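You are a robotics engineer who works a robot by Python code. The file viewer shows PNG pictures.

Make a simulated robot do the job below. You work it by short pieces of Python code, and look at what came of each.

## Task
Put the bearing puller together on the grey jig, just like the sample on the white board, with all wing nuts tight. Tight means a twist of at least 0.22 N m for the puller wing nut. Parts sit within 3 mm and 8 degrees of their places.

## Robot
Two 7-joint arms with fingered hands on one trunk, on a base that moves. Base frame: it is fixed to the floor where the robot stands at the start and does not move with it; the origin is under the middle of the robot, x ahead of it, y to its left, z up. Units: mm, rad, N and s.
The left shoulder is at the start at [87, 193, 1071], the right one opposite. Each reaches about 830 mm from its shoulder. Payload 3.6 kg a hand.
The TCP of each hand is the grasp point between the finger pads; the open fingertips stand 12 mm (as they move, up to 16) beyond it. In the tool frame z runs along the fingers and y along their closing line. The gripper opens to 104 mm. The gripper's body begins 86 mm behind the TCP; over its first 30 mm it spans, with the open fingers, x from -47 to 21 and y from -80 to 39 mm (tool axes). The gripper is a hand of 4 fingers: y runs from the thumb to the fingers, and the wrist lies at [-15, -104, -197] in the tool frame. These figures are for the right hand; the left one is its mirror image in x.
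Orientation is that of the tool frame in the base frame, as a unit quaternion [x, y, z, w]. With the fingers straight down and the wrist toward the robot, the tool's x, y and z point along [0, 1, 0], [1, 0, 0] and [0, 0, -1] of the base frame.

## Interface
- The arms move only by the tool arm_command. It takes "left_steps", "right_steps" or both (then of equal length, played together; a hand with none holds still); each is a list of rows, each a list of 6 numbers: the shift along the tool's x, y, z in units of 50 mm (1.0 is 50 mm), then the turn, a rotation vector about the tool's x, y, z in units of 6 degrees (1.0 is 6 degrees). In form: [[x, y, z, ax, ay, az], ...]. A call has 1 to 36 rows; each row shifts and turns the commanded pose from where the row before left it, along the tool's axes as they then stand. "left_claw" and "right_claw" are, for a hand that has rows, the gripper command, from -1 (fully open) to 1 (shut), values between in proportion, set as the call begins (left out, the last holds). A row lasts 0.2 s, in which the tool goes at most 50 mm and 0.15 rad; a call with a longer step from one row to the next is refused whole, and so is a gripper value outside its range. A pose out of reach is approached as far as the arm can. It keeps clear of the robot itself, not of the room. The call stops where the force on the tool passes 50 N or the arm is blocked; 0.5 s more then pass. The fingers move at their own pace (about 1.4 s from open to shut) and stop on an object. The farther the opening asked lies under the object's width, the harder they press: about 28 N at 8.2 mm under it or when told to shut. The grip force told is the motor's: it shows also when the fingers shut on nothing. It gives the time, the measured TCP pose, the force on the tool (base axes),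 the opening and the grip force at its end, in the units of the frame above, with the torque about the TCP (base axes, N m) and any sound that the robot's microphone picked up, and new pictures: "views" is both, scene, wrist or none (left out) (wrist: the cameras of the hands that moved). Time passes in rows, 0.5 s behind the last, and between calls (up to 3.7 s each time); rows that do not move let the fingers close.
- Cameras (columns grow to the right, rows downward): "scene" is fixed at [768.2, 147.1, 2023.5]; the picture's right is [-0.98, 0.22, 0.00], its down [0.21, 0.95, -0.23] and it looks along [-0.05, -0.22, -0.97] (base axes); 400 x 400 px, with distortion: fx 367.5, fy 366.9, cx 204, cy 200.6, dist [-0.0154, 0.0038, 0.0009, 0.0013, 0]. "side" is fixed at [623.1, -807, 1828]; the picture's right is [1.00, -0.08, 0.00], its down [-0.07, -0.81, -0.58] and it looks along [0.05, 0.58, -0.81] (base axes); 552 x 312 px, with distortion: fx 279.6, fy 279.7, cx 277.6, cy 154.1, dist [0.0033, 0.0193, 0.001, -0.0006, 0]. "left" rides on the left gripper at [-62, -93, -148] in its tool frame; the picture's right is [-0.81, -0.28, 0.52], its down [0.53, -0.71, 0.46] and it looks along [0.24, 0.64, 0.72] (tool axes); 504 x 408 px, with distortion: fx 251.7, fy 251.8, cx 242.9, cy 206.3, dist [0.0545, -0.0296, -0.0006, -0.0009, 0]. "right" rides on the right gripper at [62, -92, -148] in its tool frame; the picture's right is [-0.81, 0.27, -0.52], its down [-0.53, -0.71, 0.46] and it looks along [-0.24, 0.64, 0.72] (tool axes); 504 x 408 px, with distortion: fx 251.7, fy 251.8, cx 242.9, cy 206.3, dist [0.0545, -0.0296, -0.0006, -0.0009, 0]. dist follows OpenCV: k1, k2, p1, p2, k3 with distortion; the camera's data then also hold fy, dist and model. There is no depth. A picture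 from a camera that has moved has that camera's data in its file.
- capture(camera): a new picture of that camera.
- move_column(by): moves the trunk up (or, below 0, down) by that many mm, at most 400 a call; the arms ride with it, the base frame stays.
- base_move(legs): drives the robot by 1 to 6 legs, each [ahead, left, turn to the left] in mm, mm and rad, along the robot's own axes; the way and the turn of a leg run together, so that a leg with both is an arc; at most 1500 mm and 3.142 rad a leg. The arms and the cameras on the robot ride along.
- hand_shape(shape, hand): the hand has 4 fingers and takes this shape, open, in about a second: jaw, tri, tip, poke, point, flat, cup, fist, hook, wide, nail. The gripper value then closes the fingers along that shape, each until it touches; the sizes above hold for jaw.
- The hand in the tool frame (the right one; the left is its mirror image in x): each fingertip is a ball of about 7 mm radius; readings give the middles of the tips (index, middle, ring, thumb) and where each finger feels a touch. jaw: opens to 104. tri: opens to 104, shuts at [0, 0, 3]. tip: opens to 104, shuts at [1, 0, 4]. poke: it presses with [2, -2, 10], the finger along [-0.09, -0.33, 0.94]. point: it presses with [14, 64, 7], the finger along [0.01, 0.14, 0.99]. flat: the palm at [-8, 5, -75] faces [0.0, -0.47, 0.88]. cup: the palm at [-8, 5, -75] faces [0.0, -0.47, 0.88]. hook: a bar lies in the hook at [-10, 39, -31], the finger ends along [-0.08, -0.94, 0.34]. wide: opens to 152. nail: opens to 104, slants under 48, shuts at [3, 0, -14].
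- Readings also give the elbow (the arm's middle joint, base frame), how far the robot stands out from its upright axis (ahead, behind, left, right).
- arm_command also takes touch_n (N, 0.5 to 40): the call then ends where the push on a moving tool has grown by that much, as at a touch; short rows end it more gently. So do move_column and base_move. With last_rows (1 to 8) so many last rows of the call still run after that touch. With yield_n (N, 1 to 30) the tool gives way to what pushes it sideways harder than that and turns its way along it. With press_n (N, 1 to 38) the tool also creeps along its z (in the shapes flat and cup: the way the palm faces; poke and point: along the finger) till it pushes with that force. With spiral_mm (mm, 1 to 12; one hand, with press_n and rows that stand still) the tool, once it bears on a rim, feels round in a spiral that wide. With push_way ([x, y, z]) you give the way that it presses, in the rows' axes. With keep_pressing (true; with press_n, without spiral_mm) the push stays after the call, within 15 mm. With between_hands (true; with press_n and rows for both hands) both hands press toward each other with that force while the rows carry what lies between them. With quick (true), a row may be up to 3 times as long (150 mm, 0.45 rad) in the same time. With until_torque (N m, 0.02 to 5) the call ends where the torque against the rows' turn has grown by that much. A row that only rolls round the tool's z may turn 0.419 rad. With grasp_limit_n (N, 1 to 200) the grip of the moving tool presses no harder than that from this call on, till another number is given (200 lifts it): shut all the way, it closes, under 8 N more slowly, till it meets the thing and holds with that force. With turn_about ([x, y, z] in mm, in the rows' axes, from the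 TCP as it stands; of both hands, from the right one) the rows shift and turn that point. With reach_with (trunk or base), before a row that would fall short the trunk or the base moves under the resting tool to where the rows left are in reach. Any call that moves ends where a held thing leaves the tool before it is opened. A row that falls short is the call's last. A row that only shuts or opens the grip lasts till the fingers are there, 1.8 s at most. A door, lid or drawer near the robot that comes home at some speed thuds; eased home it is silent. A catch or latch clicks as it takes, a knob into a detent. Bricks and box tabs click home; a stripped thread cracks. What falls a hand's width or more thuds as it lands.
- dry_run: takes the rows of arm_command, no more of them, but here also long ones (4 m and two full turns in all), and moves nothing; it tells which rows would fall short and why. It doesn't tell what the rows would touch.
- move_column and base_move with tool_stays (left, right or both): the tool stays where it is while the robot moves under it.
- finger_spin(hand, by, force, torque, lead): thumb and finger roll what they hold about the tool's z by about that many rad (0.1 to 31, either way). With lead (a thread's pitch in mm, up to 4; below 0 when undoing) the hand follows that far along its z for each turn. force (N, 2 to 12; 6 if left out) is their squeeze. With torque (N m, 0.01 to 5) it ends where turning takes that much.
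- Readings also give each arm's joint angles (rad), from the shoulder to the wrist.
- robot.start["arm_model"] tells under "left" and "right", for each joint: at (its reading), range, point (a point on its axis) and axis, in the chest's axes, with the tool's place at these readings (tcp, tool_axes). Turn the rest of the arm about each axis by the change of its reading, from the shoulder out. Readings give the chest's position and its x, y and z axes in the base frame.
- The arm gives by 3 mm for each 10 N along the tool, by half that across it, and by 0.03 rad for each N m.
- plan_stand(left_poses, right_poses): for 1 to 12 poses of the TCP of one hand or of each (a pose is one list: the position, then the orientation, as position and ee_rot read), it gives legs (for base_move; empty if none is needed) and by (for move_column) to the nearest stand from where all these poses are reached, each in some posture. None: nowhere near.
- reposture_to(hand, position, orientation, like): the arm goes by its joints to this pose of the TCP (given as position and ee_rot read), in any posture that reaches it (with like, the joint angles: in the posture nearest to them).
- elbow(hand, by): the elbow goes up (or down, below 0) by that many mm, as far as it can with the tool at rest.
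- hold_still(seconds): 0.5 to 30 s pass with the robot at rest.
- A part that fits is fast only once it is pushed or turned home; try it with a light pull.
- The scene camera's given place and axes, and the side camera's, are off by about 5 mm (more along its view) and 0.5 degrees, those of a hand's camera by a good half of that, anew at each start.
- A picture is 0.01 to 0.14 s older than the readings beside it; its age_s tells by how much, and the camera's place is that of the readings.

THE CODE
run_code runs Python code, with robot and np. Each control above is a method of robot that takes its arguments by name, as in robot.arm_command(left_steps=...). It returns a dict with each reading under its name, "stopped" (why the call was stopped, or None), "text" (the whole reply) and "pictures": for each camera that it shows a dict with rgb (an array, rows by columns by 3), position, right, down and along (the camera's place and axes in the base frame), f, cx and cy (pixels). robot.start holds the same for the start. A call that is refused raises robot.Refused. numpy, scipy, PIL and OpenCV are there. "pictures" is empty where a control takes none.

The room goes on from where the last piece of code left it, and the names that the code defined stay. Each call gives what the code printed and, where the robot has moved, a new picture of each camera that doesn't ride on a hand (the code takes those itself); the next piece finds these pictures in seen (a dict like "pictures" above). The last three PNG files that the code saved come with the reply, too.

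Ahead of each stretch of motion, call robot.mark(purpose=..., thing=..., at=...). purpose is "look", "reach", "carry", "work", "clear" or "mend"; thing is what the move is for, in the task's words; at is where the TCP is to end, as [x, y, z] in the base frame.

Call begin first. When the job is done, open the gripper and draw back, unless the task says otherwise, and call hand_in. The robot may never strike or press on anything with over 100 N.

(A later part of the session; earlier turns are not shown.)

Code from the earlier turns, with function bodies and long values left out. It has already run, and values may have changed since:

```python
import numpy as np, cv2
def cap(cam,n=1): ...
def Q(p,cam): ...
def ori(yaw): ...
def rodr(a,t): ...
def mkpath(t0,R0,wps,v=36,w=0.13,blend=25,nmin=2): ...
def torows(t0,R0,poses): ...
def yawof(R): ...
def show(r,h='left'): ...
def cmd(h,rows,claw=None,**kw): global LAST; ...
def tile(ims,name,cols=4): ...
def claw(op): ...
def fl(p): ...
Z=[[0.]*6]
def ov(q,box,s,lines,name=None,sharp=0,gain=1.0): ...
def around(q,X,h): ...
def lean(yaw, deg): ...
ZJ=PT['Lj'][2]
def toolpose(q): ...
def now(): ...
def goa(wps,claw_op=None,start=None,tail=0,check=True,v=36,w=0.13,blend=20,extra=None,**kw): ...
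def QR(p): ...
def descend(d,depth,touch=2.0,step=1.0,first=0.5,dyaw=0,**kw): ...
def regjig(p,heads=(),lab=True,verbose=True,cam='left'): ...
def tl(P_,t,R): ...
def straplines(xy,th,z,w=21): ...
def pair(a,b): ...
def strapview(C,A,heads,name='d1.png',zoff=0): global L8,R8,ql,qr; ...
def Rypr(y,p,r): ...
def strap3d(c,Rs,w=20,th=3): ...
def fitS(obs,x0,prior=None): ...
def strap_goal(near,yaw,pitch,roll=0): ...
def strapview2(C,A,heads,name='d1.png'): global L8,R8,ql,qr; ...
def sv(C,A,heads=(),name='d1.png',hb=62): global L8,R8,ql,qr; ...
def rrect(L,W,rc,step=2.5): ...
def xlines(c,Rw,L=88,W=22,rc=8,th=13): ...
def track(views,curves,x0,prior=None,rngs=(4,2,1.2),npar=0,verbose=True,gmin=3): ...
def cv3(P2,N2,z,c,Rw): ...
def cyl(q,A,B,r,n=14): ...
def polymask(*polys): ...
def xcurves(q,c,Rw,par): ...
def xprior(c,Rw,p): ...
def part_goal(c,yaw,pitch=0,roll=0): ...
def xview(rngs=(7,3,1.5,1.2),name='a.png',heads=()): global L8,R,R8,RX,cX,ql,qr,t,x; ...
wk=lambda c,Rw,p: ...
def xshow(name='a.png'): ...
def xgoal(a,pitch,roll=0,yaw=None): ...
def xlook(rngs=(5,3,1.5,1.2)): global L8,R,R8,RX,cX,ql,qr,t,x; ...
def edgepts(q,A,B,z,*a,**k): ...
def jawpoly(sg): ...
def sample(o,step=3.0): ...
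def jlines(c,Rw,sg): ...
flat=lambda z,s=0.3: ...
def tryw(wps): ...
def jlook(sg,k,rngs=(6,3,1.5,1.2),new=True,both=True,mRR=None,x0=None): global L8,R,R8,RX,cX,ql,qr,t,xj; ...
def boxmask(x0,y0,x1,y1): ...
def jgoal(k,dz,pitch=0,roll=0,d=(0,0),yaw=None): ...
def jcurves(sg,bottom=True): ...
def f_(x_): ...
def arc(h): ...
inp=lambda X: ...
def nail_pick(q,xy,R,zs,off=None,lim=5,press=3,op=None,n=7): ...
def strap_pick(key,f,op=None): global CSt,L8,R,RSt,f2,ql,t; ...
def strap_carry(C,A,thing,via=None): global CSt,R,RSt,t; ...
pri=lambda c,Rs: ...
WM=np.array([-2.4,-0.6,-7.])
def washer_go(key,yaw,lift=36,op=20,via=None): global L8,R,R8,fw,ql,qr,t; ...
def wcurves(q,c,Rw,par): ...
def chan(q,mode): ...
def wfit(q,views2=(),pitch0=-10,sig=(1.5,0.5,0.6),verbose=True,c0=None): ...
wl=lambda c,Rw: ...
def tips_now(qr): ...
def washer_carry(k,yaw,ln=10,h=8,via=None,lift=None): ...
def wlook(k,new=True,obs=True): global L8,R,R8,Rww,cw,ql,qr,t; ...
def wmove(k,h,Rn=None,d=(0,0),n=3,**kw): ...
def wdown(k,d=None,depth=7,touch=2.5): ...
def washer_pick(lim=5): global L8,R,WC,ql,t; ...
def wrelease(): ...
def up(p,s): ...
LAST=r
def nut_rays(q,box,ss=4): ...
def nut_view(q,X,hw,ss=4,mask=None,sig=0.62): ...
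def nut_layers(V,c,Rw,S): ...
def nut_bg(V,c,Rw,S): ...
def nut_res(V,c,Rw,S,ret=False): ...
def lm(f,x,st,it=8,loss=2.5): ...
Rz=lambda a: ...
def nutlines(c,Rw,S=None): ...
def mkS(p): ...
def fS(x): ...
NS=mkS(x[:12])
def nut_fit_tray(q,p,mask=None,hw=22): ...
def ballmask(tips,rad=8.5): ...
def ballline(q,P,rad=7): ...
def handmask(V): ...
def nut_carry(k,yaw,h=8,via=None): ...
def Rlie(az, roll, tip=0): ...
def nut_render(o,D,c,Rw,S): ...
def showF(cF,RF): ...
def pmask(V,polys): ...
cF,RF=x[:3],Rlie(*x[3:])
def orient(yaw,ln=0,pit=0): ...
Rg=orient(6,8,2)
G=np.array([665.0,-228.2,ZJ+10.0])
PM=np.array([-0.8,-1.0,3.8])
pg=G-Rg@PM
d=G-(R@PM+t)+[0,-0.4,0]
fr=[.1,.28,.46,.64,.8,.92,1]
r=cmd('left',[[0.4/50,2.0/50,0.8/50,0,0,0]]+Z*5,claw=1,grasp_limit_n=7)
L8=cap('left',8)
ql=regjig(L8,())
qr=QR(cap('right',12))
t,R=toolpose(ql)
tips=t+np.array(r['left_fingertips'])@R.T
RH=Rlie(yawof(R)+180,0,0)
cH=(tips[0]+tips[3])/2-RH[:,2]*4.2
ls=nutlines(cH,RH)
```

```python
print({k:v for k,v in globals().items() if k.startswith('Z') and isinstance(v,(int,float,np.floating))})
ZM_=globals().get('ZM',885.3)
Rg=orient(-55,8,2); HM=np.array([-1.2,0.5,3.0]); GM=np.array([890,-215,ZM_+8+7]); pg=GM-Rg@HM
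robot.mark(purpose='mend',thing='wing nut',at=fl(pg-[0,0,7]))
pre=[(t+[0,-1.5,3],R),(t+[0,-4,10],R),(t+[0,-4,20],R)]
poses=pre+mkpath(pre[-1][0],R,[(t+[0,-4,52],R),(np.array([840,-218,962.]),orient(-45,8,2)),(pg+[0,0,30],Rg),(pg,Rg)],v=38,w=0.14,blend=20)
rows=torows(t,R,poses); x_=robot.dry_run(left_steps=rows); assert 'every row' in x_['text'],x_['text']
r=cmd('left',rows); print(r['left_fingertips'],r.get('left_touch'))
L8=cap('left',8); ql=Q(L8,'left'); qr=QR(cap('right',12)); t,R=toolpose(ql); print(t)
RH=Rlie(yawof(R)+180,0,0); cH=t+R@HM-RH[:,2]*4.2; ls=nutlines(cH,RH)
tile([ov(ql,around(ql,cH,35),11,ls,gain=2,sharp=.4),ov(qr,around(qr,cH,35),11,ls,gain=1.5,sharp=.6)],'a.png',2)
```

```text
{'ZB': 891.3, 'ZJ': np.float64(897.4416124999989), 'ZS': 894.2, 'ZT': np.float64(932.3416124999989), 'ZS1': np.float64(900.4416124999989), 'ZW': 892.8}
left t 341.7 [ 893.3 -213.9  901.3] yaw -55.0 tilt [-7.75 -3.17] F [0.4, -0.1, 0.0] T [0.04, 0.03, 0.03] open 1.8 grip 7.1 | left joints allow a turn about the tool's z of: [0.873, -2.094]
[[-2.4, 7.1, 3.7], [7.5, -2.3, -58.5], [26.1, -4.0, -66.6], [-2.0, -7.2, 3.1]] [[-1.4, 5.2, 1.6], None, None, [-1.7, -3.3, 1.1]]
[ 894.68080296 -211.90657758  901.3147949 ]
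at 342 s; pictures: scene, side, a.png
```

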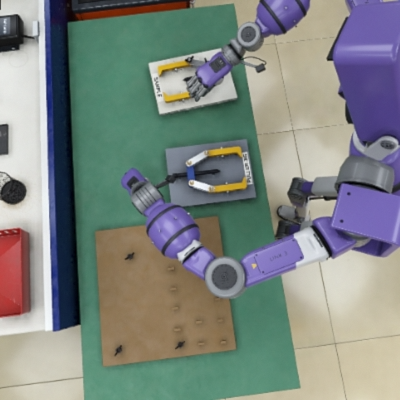

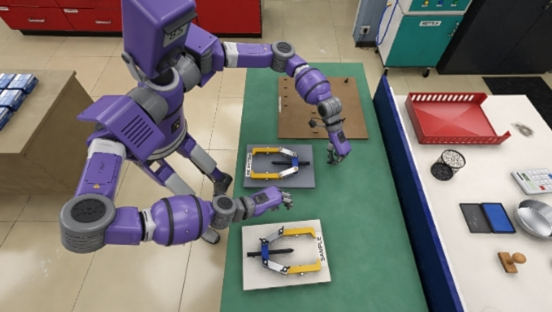

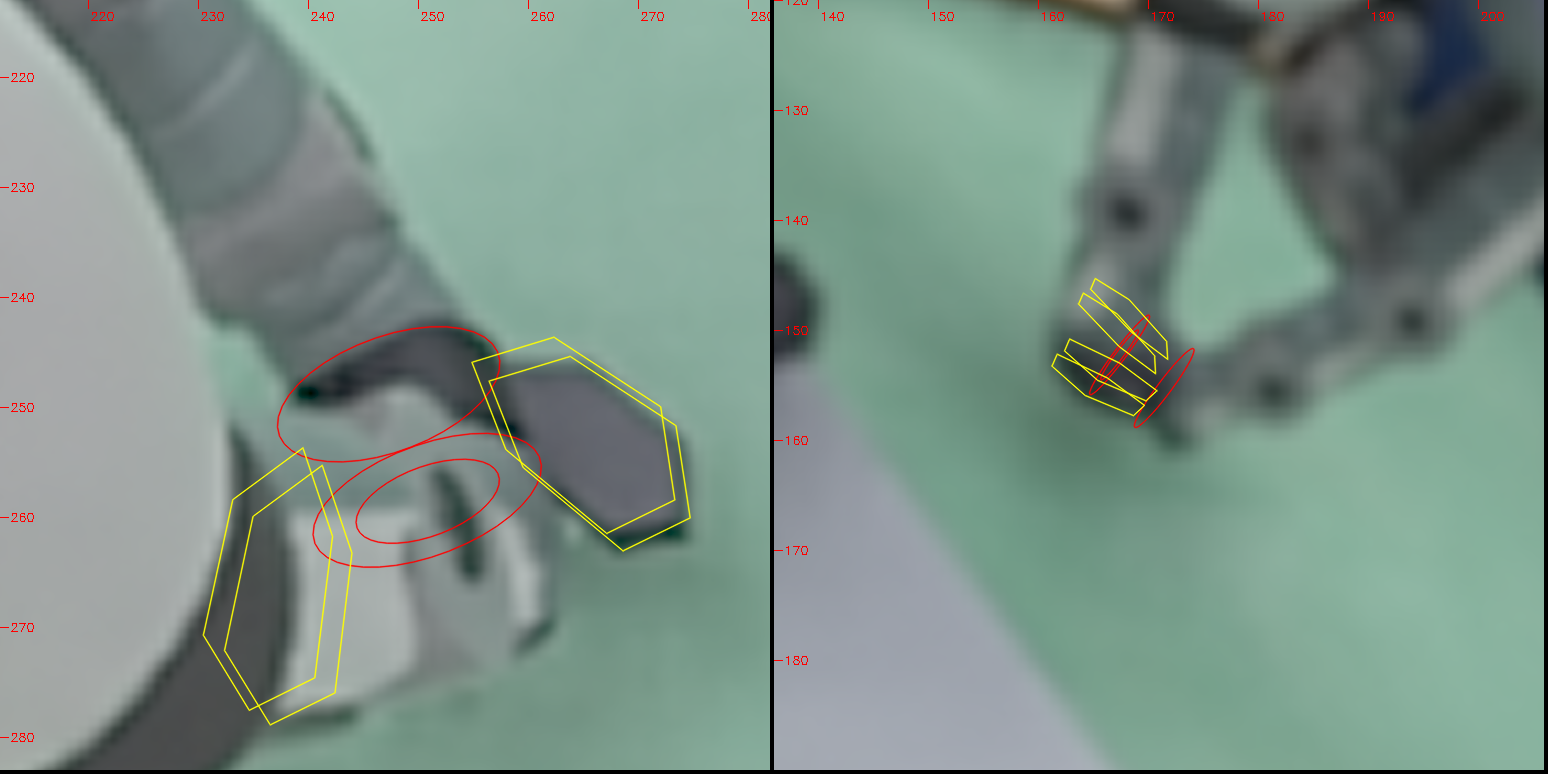

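```python
d=descend((0,0),14,touch=2.5,step=2.0,first=1.0); print(LAST.get('left_touch'),LAST.get('left_mean force'))
L8=cap('left',8); ql=Q(L8,'left'); qr=QR(cap('right',12)); t,R=toolpose(ql); print(t)
cH=t+R@HM-RH[:,2]*4.2; ls=nutlines(cH,RH)
tile([ov(ql,around(ql,cH,35),11,ls,gain=2,sharp=.4),ov(qr,around(qr,cH,35),11,[],gain=1.5,sharp=.6)],'a.png',2)
```

```text
left t 343.9 [ 890.5 -211.7  892.1] yaw -55.0 tilt [-7.42 -3.07] F [-1.0, 0.7, 0.5] T [-0.08, 0.01, 0.0] open 0.9 grip 7.1 | left joints allow a turn about the tool's z of: [0.873, -2.094] / stopped in row 8 (left hand): the force on the tool changed by as much as was asked; the commanded pose now lies on the row's line, as far along as the tool got
moved [-3.2 -0.2 -8.2] [[-2.4, 7.1, 3.7], [7.5, -2.3, -58.5], [26.1, -4.0, -66.6], [-2.0, -7.1, 2.6]]
[[-2.5, 5.0, 2.8], None, None, [-1.9, -3.3, 0.8]] None
[ 891.44994881 -212.07128036  893.16037945]
at 344 s; pictures: scene, side, a.png
```

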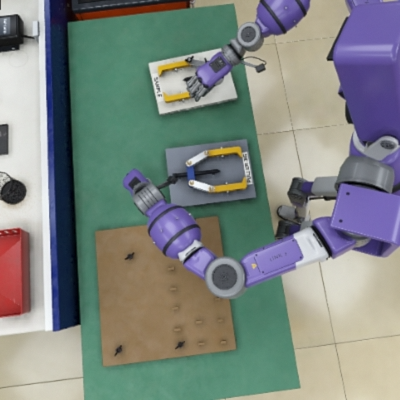

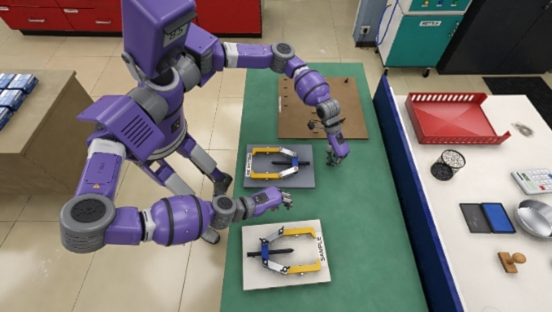

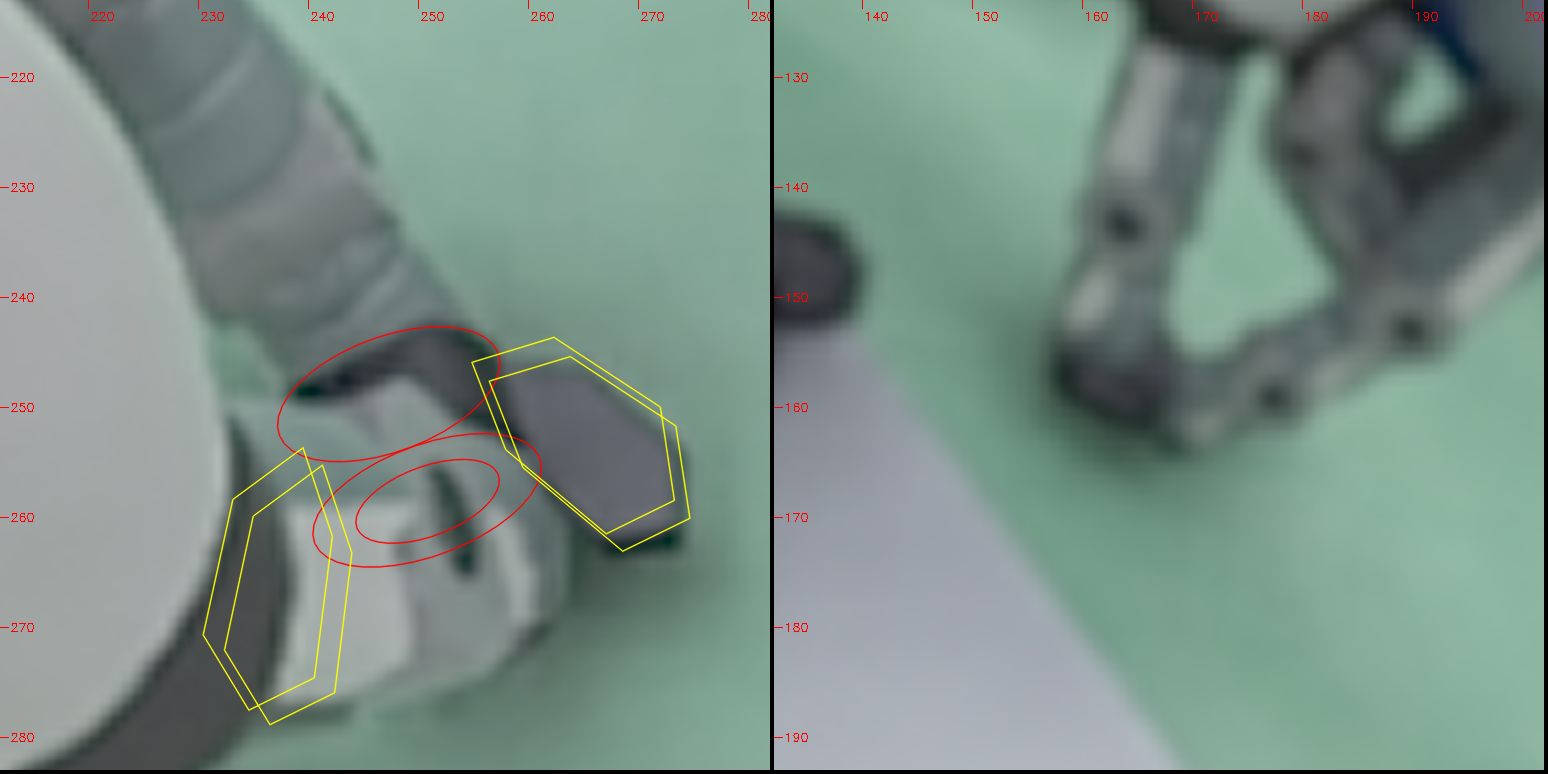

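```python
r=cmd('left',torows(t,R,[(t+[0,0,0.5],R),(t+[0,0,2],R),(t+[0,0,3.5],R),(t+[0,0,4],R)]),claw=claw(46)); print(r['left_fingertips'],r.get('left_touch'))
L8=cap('left',10); ql=Q(L8,'left'); qr=QR(cap('right',14)); t,R=toolpose(ql); print(t)
ls=nutlines(cH,RH)
tile([ov(ql,around(ql,cH,40),11,ls,gain=1.6,sharp=.4),ov(qr,around(qr,cH,25),17,[],gain=1.5,sharp=.6)],'a.png',2)
```

```text
left t 346.1 [ 891.5 -212.9  895.9] yaw -55.0 tilt [-7.42 -3.07] F [-0.5, -0.5, 0.0] T [-0.02, 0.0, 0.0] open 45.0 grip 0.0 | left joints allow a turn about the tool's z of: [1.047, -2.094]
[[0.0, 29.4, 3.8], [7.6, -4.5, -48.1], [25.2, -7.1, -54.9], [0.3, -30.8, 3.2]] None
[ 891.99601885 -211.44807595  897.33548878]
at 346 s; pictures: scene, side, a.png
```

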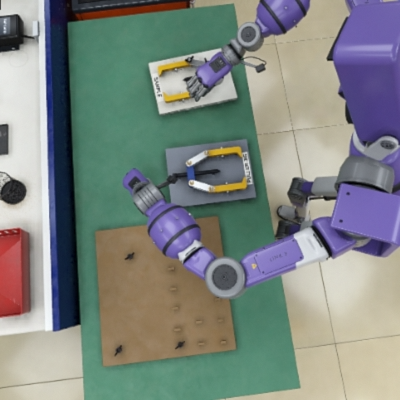

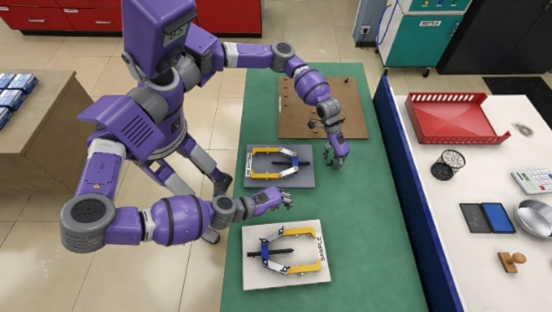

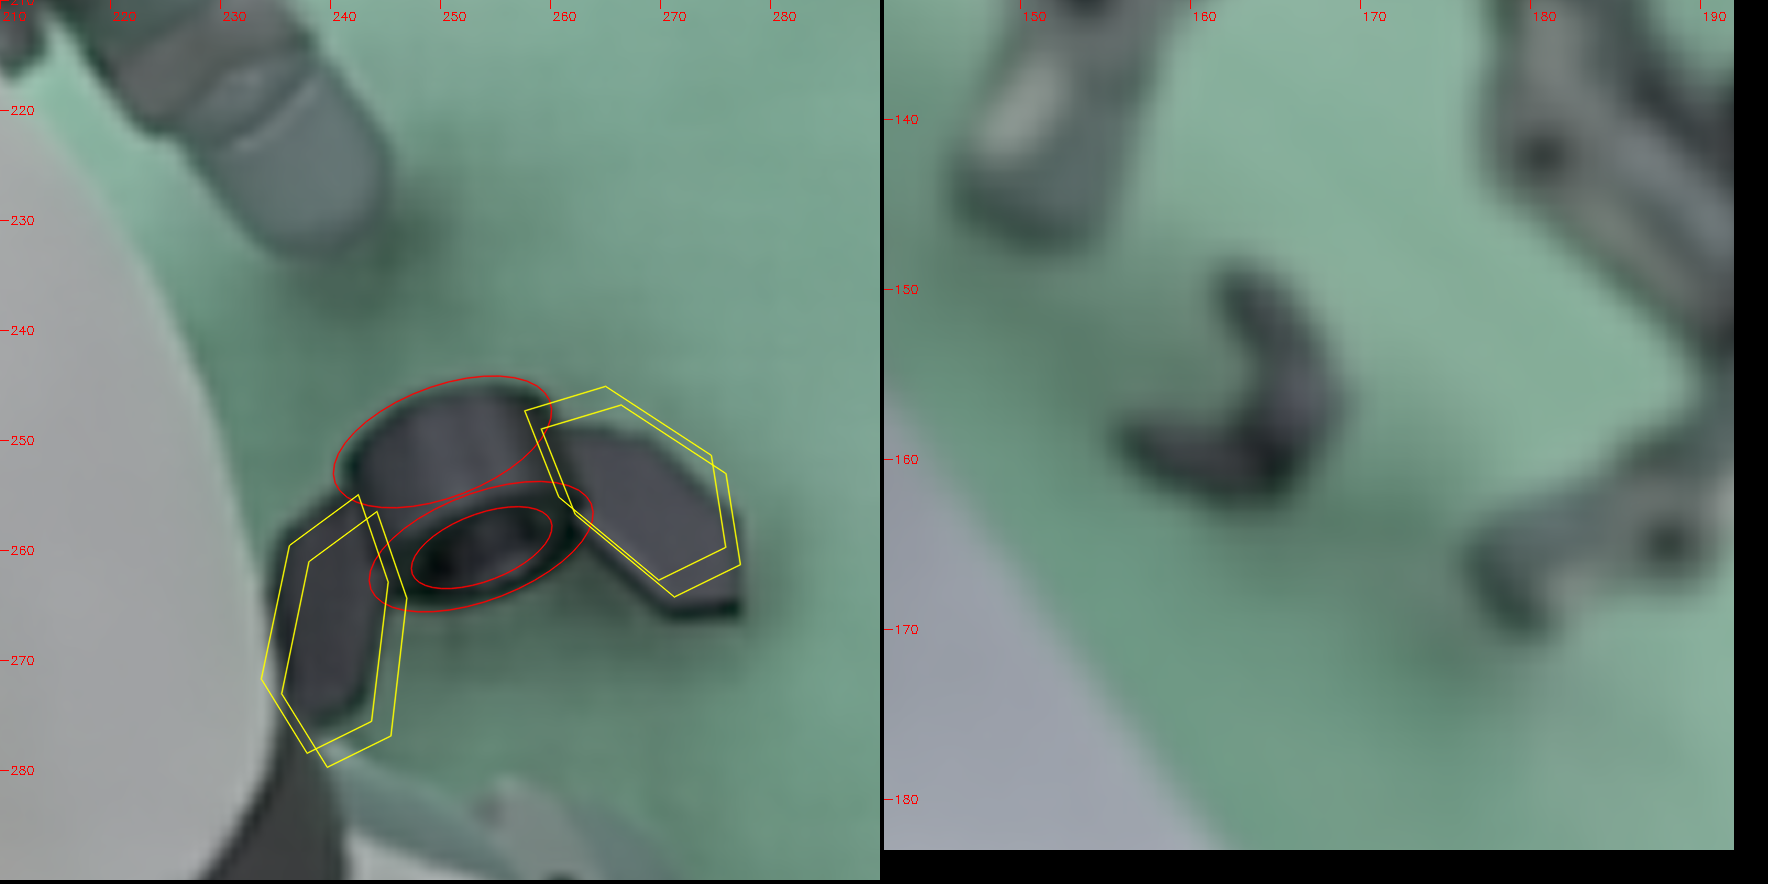

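```python
NS['poly']=[(6.5,1.6),(12.0,3.4),(17,10.9),(15.45,16.8),(10.6,16.8),(6.5,8.4)]
V1=nut_view(ql,cH+RH[:,2]*6,30,ss=3); V1['mask']=pmask(V1,[[(200,230),(228,240),(235,262),(237,277),(262,280),(290,300),(200,300)],[(215,200),(250,210),(246,234),(228,236)]])
V2=nut_view(qr,cH+RH[:,2]*6,14,ss=3,sig=.9); V2['mask']=pmask(V2,[[(140,130),(160,130),(157,149),(140,149)],[(175,150),(200,150),(200,180),(175,180)]])
x=np.r_[cH,125,0,0]
for rep in range(3):
    for V in(V1,V2): nut_bg(V,x[:3],Rlie(*x[3:]),NS)
    x,sd,rms=lm(lambda x:np.concatenate([nut_res(V1,x[:3],Rlie(*x[3:]),NS)*2,nut_res(V2,x[:3],Rlie(*x[3:]),NS)*.7,[(x[2]-889.5)*8,x[5]*2]]),x,[.4,.4,.4,2,2,2],it=4); print(x.round(1),sd.round(2),round(rms,2))
cL,RL=x[:3],Rlie(*x[3:]); ls=nutlines(cL,RL); print('in tool',(R.T@(cL-t)).round(1),yawof(R))
tips=t+np.array(r['left_fingertips'])@R.T; print(tips.round(1))
tile([ov(ql,around(ql,cH,40),11,ls,gain=1.6,sharp=.4),ov(qr,around(qr,cH,25),17,ls+[(ballline(qr,tips[i]),1) for i in(0,3)],gain=1.5,sharp=.6)],'a.png',2)
```

```text
[ 892.8 -217.1  889.4  122.4  -14.1   -1.5] [0.07 0.05 0.1  0.32 0.7  0.36] 1.52
[ 892.6 -217.3  889.1  121.2  -18.3   -0.9] [0.07 0.05 0.11 0.26 0.56 0.29] 1.42
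[ 892.7 -217.4  888.8  121.   -18.3   -0.8] [0.08 0.05 0.13 0.27 0.57 0.28] 1.42
in tool [-1.7  5.6  8.7] -55.020190331467795
[[ 908.3 -235.7  892.7]
 [ 901.9 -200.8  944. ]
 [ 915.5 -188.3  948.4]
 [ 874.2 -186.2  895.1]]
at 346 s; pictures: a.png
```

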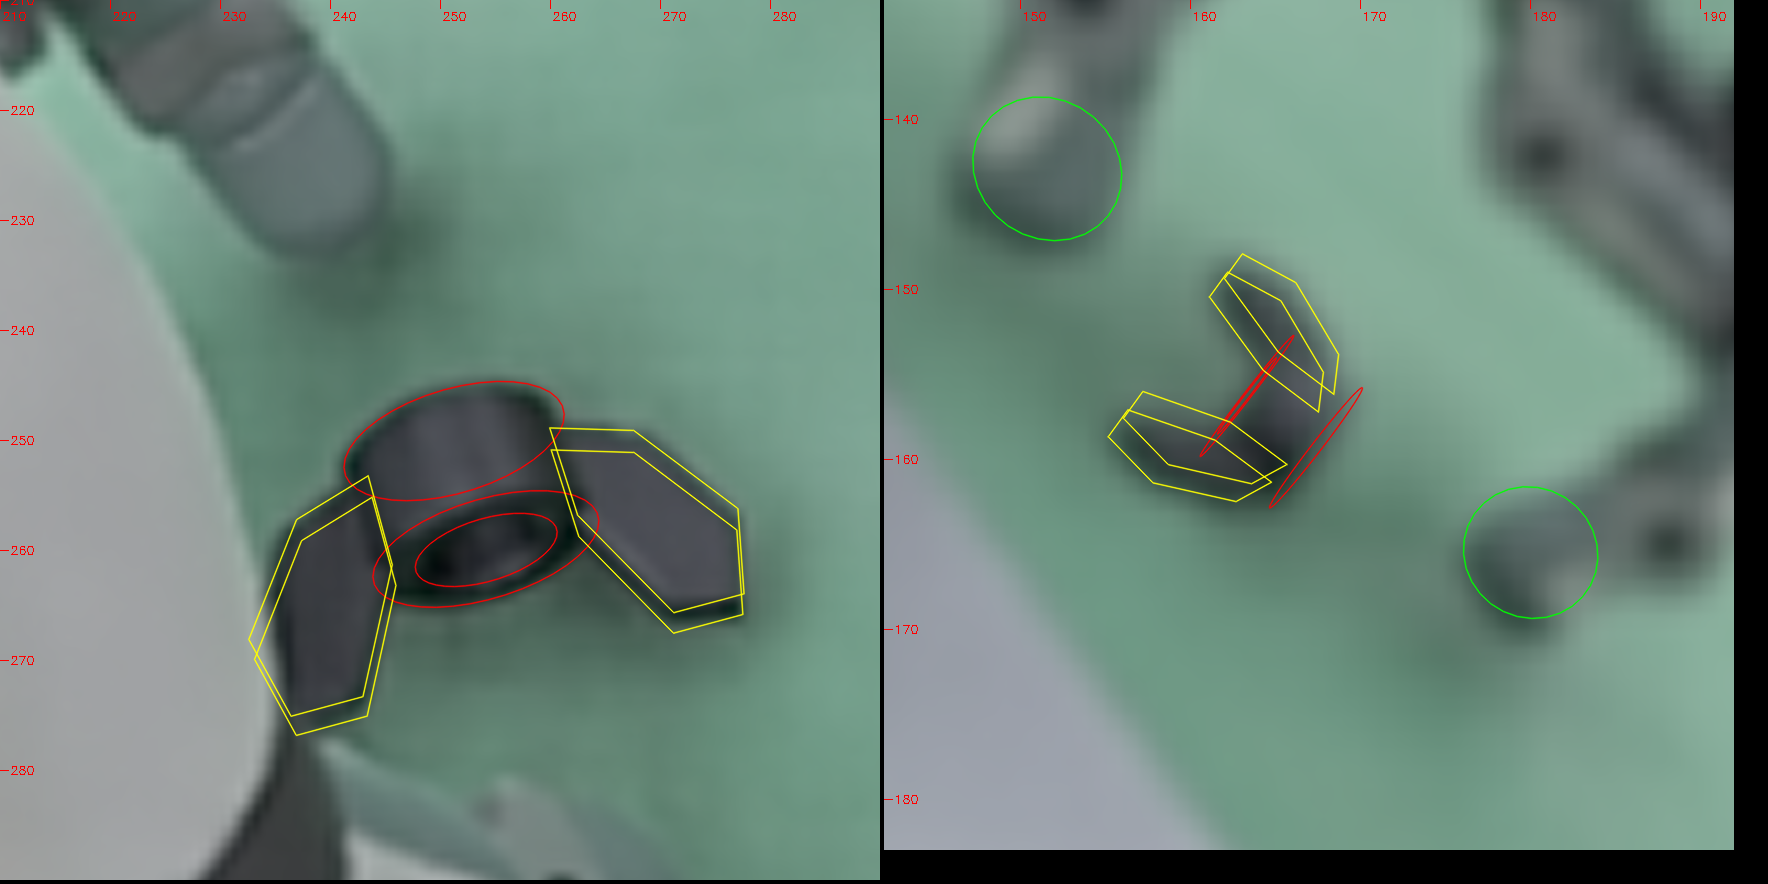

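```python
ZM=881.3; u=-RL[:,2].copy(); u[2]=0; u/=np.linalg.norm(u); th=np.array([0.3,-30.8,3.2])
robot.mark(purpose='mend',thing='wing nut',at=fl(np.r_[cL[:2],ZM+36]+u*7-R@th))
SH=[(-31,14.3),(-24,14.6),(-18,14.8),(-13.2,15),(-9,16.4),(-4.5,17.4),(0,18.3),(4,20.5),(7,25),(7.5,31),(7.5,36)]
r=cmd('left',torows(t,R,[(np.r_[cL[:2],ZM+h]+u*s-R@th,R) for s,h in SH])); print(r.get('left_touch'))
L8=cap('left',10); ql=Q(L8,'left'); qr=QR(cap('right',14)); t,R=toolpose(ql); print(t)
cU=np.r_[cL[:2],ZM]+u*8; ls=nutlines(cU,Rz(31))
tile([ov(ql,around(ql,cU,60),7,ls,gain=1.6,sharp=.4),ov(qr,around(qr,cU+[0,0,10],30),14,[],gain=1.5,sharp=.6)],'a.png',2)
```

```text
left t 348.8 [ 913.9 -250.7  917.1] yaw -55.0 tilt [-7.42 -3.07] F [0.9, -0.1, -0.2] T [-0.01, 0.02, 0.01] open 45.2 grip 0.1 | left joints allow a turn about the tool's z of: [0.698, -1.745]
None
[ 915.18853633 -249.56947834  918.72724339]
at 349 s; pictures: scene, side, a.png
```

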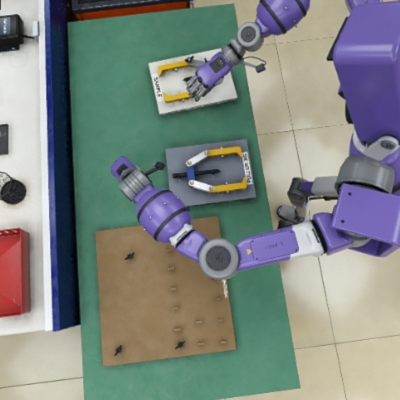

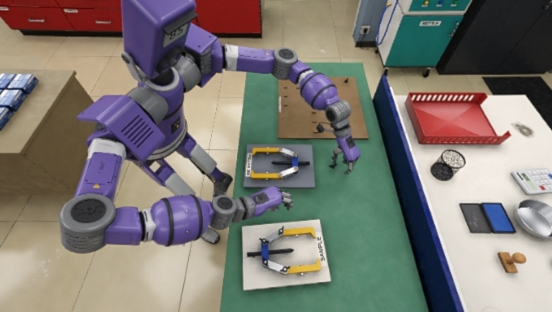

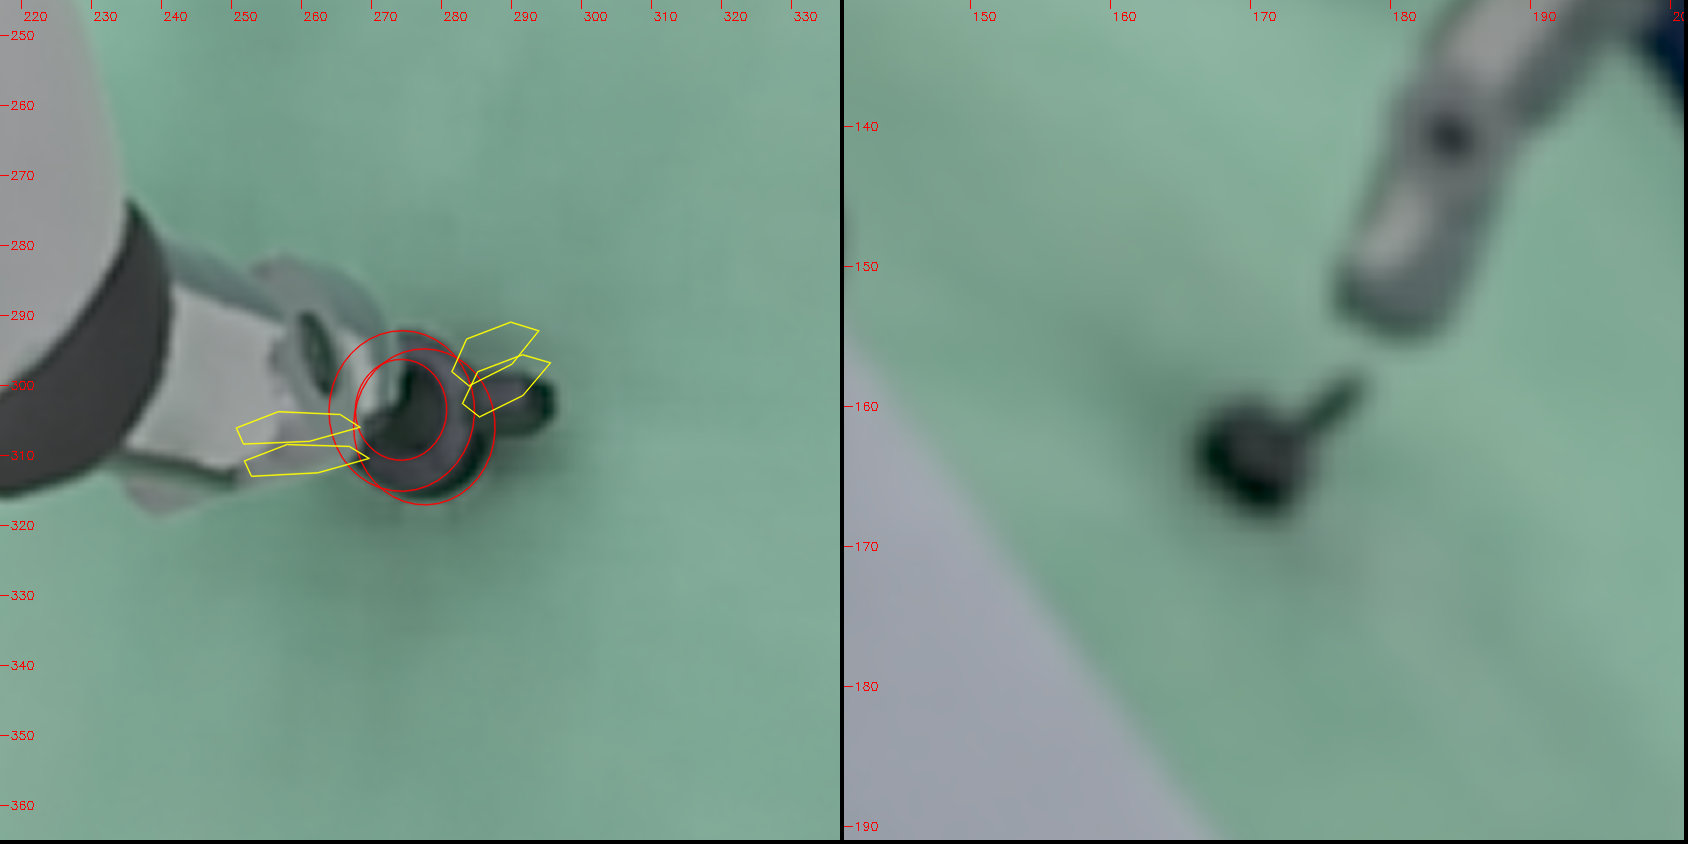

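```python
def nut_fit_on(q,p,z,polys=(),hw=22):
    V=nut_view(q,[p[0],p[1],z+8],hw,ss=3); V['mask']=pmask(V,polys); p=np.array(p,float)
    for rep in range(3):
        nut_bg(V,np.r_[p[:2],z],Rz(p[2]),NS); p,sd,rms=lm(lambda x:nut_res(V,np.r_[x[:2],z],Rz(x[2]),NS),p,[.4,.4,1.5],it=3)
    print('nut',p.round(2),round(rms,2)); return p
pn=nut_fit_on(ql,[cU[0],cU[1],13],ZM,[[(230,270),(272,280),(276,296),(275,304),(269,307),(266,315),(230,325)]])
im0=ov(ql,around(ql,cU,30),12,nutlines(np.r_[pn[:2],ZM],Rz(pn[2])),gain=1.6,sharp=.4)
robot.mark(purpose='mend',thing='wing nut',at=fl(np.r_[pn[:2],ZM-7]))
r=robot.hand_shape(shape='nail',hand='left'); LAST=r; show(r); print(r['left_fingertips'])
t,R=now(); R2=ori(pn[2]-90); p2=np.r_[pn[:2],ZM+20]-R2@WM
r=goa([(np.r_[p2[:2],t[2]-4],R2),(p2,R2)],24,v=14,w=0.09,blend=6); print(r['left_fingertips'])
L8=cap('left',10); ql=Q(L8,'left'); qr=QR(cap('right',14)); t,R=toolpose(ql); print(t)
ls=nutlines(np.r_[pn[:2],ZM],Rz(pn[2]))
tile([im0,ov(ql,(205,215,295,305),9,ls,gain=1.5,sharp=.4)],'a.png',2)
```

```text
nut [ 896.82 -224.47   11.73] 0.6
left t 349.7 [ 913.9 -250.7  917.3] yaw -55.0 tilt [-7.42 -3.07] F [-0.3, 0.8, -0.1] T [-0.04, -0.01, 0.0] open 90.8 grip 0.0 | 
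[[0.2, 58.0, 1.4], [7.6, -4.5, -48.1], [25.2, -7.1, -54.9], [0.4, -59.2, 1.5]]
left t 351.9 [ 897.1 -226.4  892.4] yaw -78.1 tilt [-0.23 -0.02] F [0.2, -1.0, -0.1] T [-0.03, 0.03, 0.05] open 24.9 grip 0.1 | left joints allow a turn about the tool's z of: [0.698, -2.618]
[[-3.3, 17.2, -15.0], [8.2, -4.4, -49.1], [25.3, -7.2, -56.7], [-1.9, -21.2, -15.7]]
[ 896.79788175 -226.36869683  893.89558161]
at 352 s; pictures: scene, side, a.png
```

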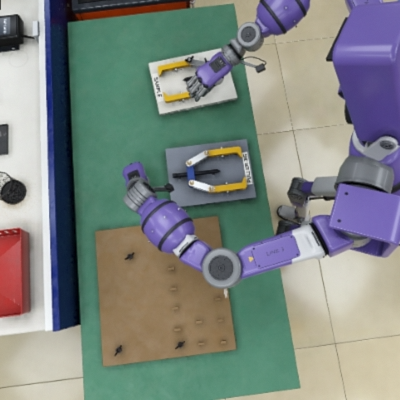

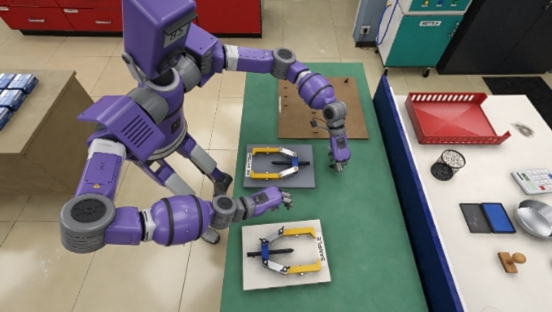

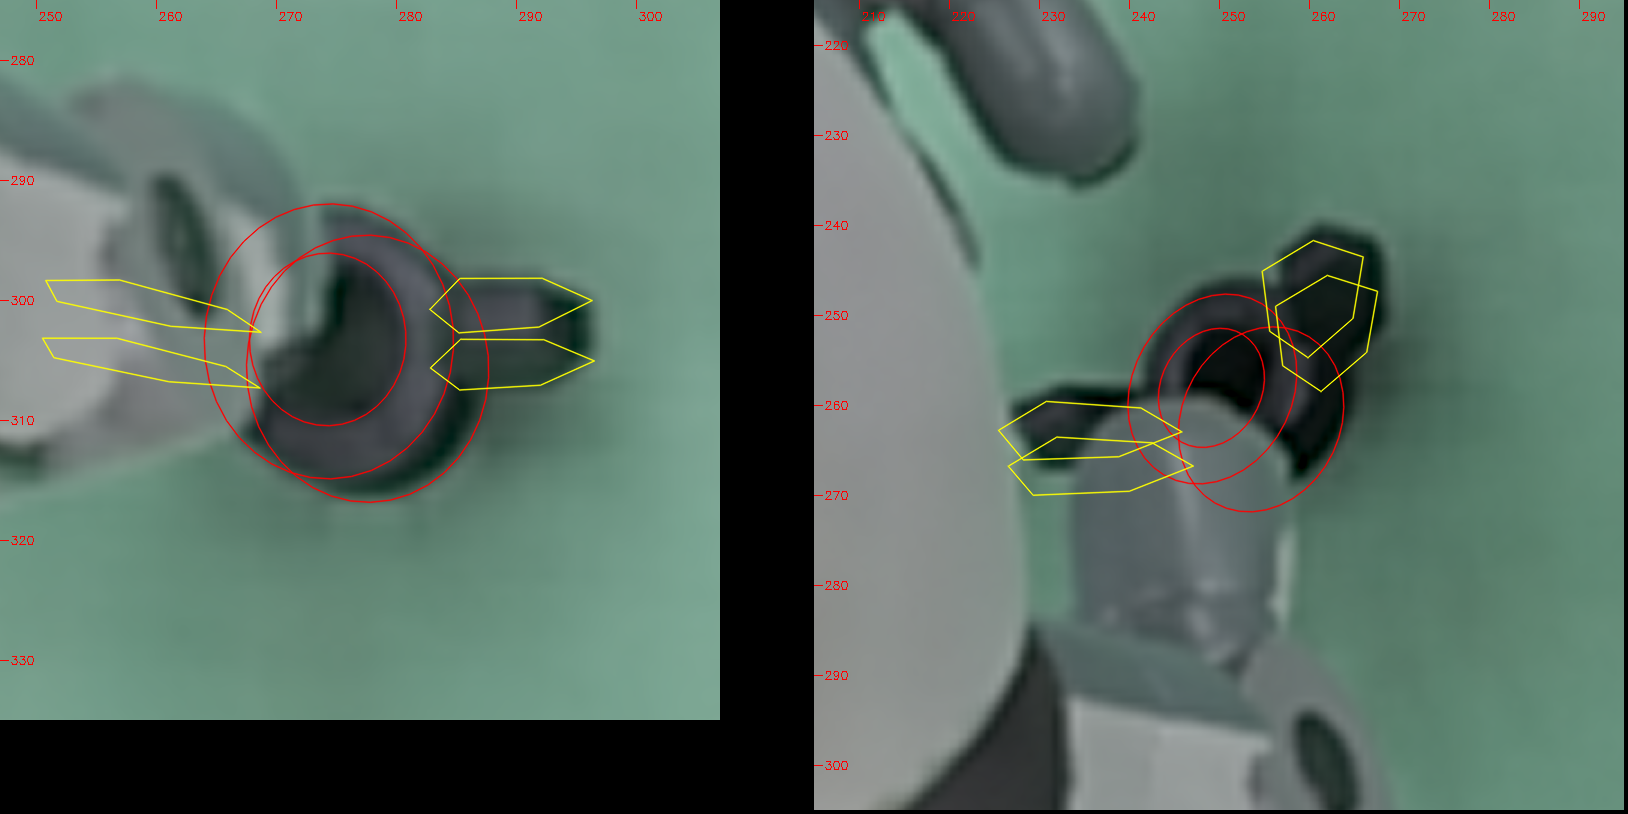

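```python
PALM=[(0,180),(205,200),(215,222),(224,245),(228,266),(229,284),(235,330),(0,408)]
def nailpolys(op):
    s=(op-24)*0.5   # thumb and index outline in the left picture
    return [PALM,[(232,268+s),(238,260+s*1.3),(248,257+s*1.3),(258,262+s*1.3),(260,275+s),(280,330),(225,330)],[(210,205),(238,205),(243,226-s*.8),(238,238-s*.8),(222,235-s*.8)]]
NM=np.array([-2.0,-0.8,-7.0])
def nut_down(zs):
    global pn,ql,t,R,L8
    pn=nut_fit_on(ql,pn,zs,nailpolys(24)); t0,R0=toolpose(ql); R2=ori(yawof(R0)+np.clip(pn[2]-90-yawof(R0),-8,8)*(abs(pn[2]-90-yawof(R0))>4)); p1=np.r_[pn[:2],zs+4]-R2@NM
    goa([(np.r_[p1[:2],t0[2]-8],R2),(p1,R2)],start=(t0,R0),v=8,blend=3)
    L8=cap('left',8); ql=Q(L8,'left'); t,R=toolpose(ql); pn=nut_fit_on(ql,pn,zs,nailpolys(24))
    e=R.T@(np.r_[pn[:2],zs]-t)-NM; print('left over',e.round(1))
    tile([ov(ql,(205,215,295,305),9,nutlines(np.r_[pn[:2],zs],Rz(pn[2])),gain=1.5,sharp=.4)],'b.png',1)
    return e
def nut_close(e,lim=6):
    global ql,t,R,L8,qr
    e=np.clip(e[:2],-3,3)*(np.abs(e[:2])>0.7); dn=[float(x) for x in R.T@[0,0,-1.]]
    r=cmd('left',[[float(e[0]/50),float(e[1]/50),0,0,0,0]]+Z*6,press_n=3,push_way=dn); print(r.get('left_mean force'),r.get('left_touch'))
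    r=cmd('left',Z*3,claw=1,grasp_limit_n=lim,press_n=3,push_way=dn); print(r.get('left_mean force'),r['left_fingertips'],r.get('left_touch'))
    L8=cap('left',8); ql=Q(L8,'left'); t,R=toolpose(ql); return r
e=nut_down(ZM)
if np.abs(e[:2]).max()<3.5:
    r=nut_close(e); qr=QR(cap('right',12)); print(t)
    tile([ov(ql,(205,215,295,305),9,nutlines(np.r_[pn[:2],ZM],Rz(pn[2])),gain=1.5,sharp=.4),ov(qr,around(qr,cU+[0,0,10],30),13,[],gain=1.5,sharp=.6)],'a.png',2)
```

```text
nut [ 895.36 -225.63   11.31] 0.53
left t 353.0 [ 897.1 -225.1  876.4] yaw -78.1 tilt [-0.23 -0.02] F [-0.2, -1.0, 0.3] T [-0.02, -0.05, 0.02] open 23.6 grip 0.1 | left joints allow a turn about the tool's z of: [0.698, -2.618]
nut [ 896.55 -225.81   10.76] 0.57
left over [-0.7  1.5  3.6]
left t 354.7 [ 899.9 -226.1  872.2] yaw -78.6 tilt [-0.14  0.22] F [0.0, 1.3, 3.4] T [0.0, -0.01, 0.0] open 24.6 grip 0.1 | left joints allow a turn about the tool's z of: [0.698, -2.443]
[0.16, 0.01, 1.91] [[-6.2, 15.2, -7.1], [9.4, -0.6, -23.9], None, [-1.3, -20.1, -6.9]]
left t 355.8 [ 899.8 -226.5  872.3] yaw -78.6 tilt [-0.14  0.22] F [0.4, 0.4, 1.4] T [-0.06, 0.02, 0.01] open 13.0 grip 6.3 | left joints allow a turn about the tool's z of: [0.698, -2.443]
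[0.27, -0.73, 3.17] [[-2.6, 11.9, -14.0], [7.9, -3.7, -48.8], [25.4, -6.9, -56.4], [-2.4, -15.3, -14.5]] [[-3.3, 12.3, -9.8], None, None, [-2.9, -8.9, -15.1]]
[ 898.77585891 -226.44979543  874.7681199 ]
at 356 s; pictures: scene, side, b.png, a.png
```

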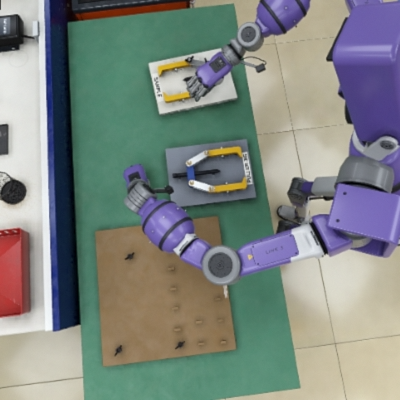

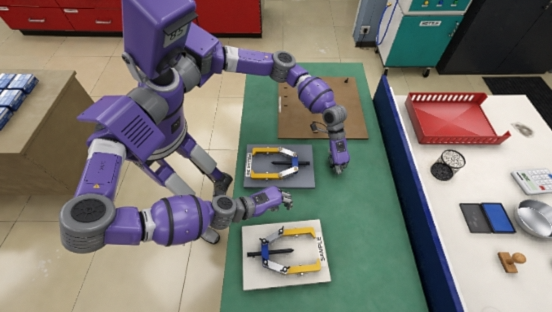

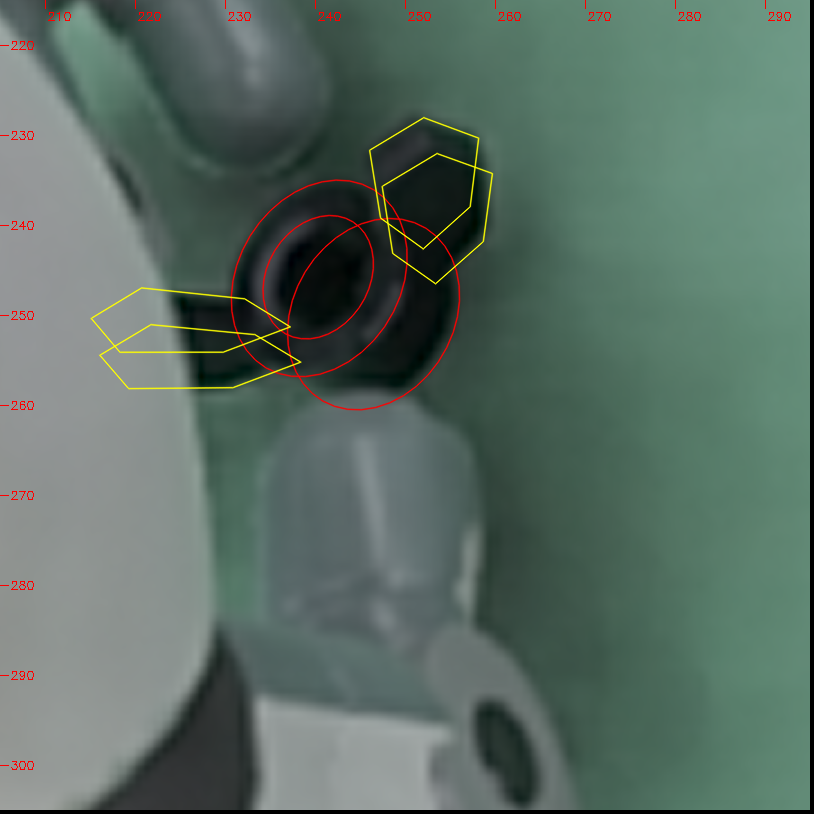

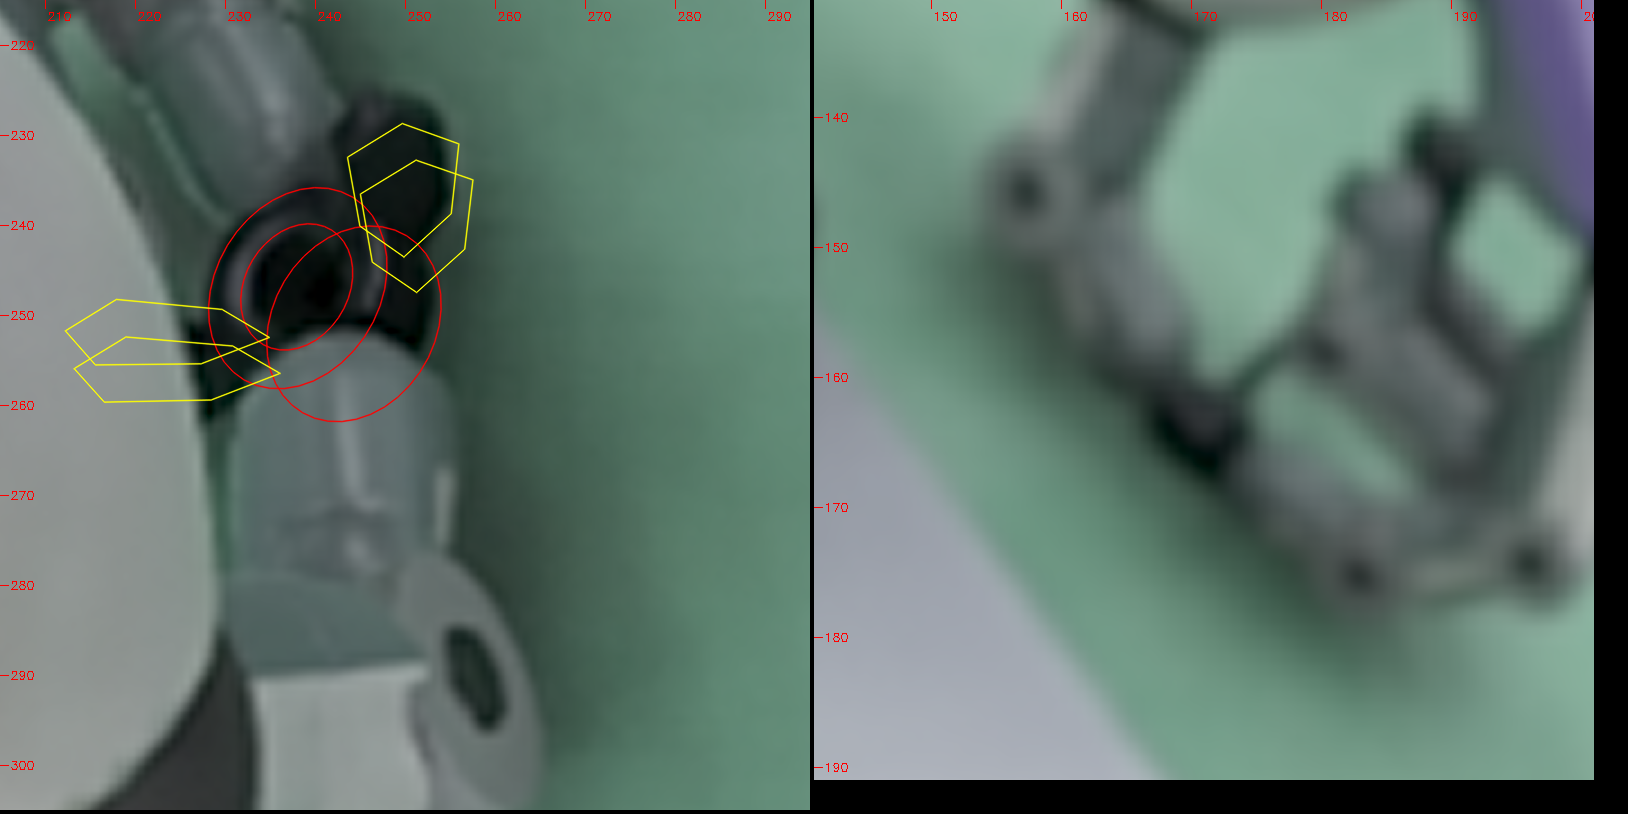

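```python
qA=ql
r=cmd('left',torows(t,R,[(t+[0,0,3],R),(t+[0,0,7],R)])); print(r['left_fingertips'],r.get('left_touch'))
qB=Q(cap('left',8),'left'); qr=QR(cap('right',12)); ql=qB; t,R=toolpose(ql); print(t)
tile([ov(qA,(210,215,270,275),12,[],gain=1.9,sharp=.4),ov(qB,(210,215,270,275),12,[],gain=1.9,sharp=.4),ov(qr,around(qr,cU+[0,0,15],20),18,[],gain=1.5,sharp=.6)],'a.png',2)
```

```text
left t 356.7 [ 898.8 -226.5  878.6] yaw -78.6 tilt [-0.15  0.33] F [0.2, 0.9, 0.7] T [-0.02, -0.03, 0.01] open 10.8 grip 6.4 | left joints allow a turn about the tool's z of: [0.698, -2.443]
[[-2.6, 11.9, -14.0], [8.2, -3.0, -55.6], [24.8, -5.7, -64.4], [-2.3, -13.2, -15.4]] [[-1.6, 6.8, -13.1], None, None, [-2.7, -8.1, -12.4]]
[ 900.16826731 -226.25204735  879.71689054]
at 357 s; pictures: scene, side, a.png
```

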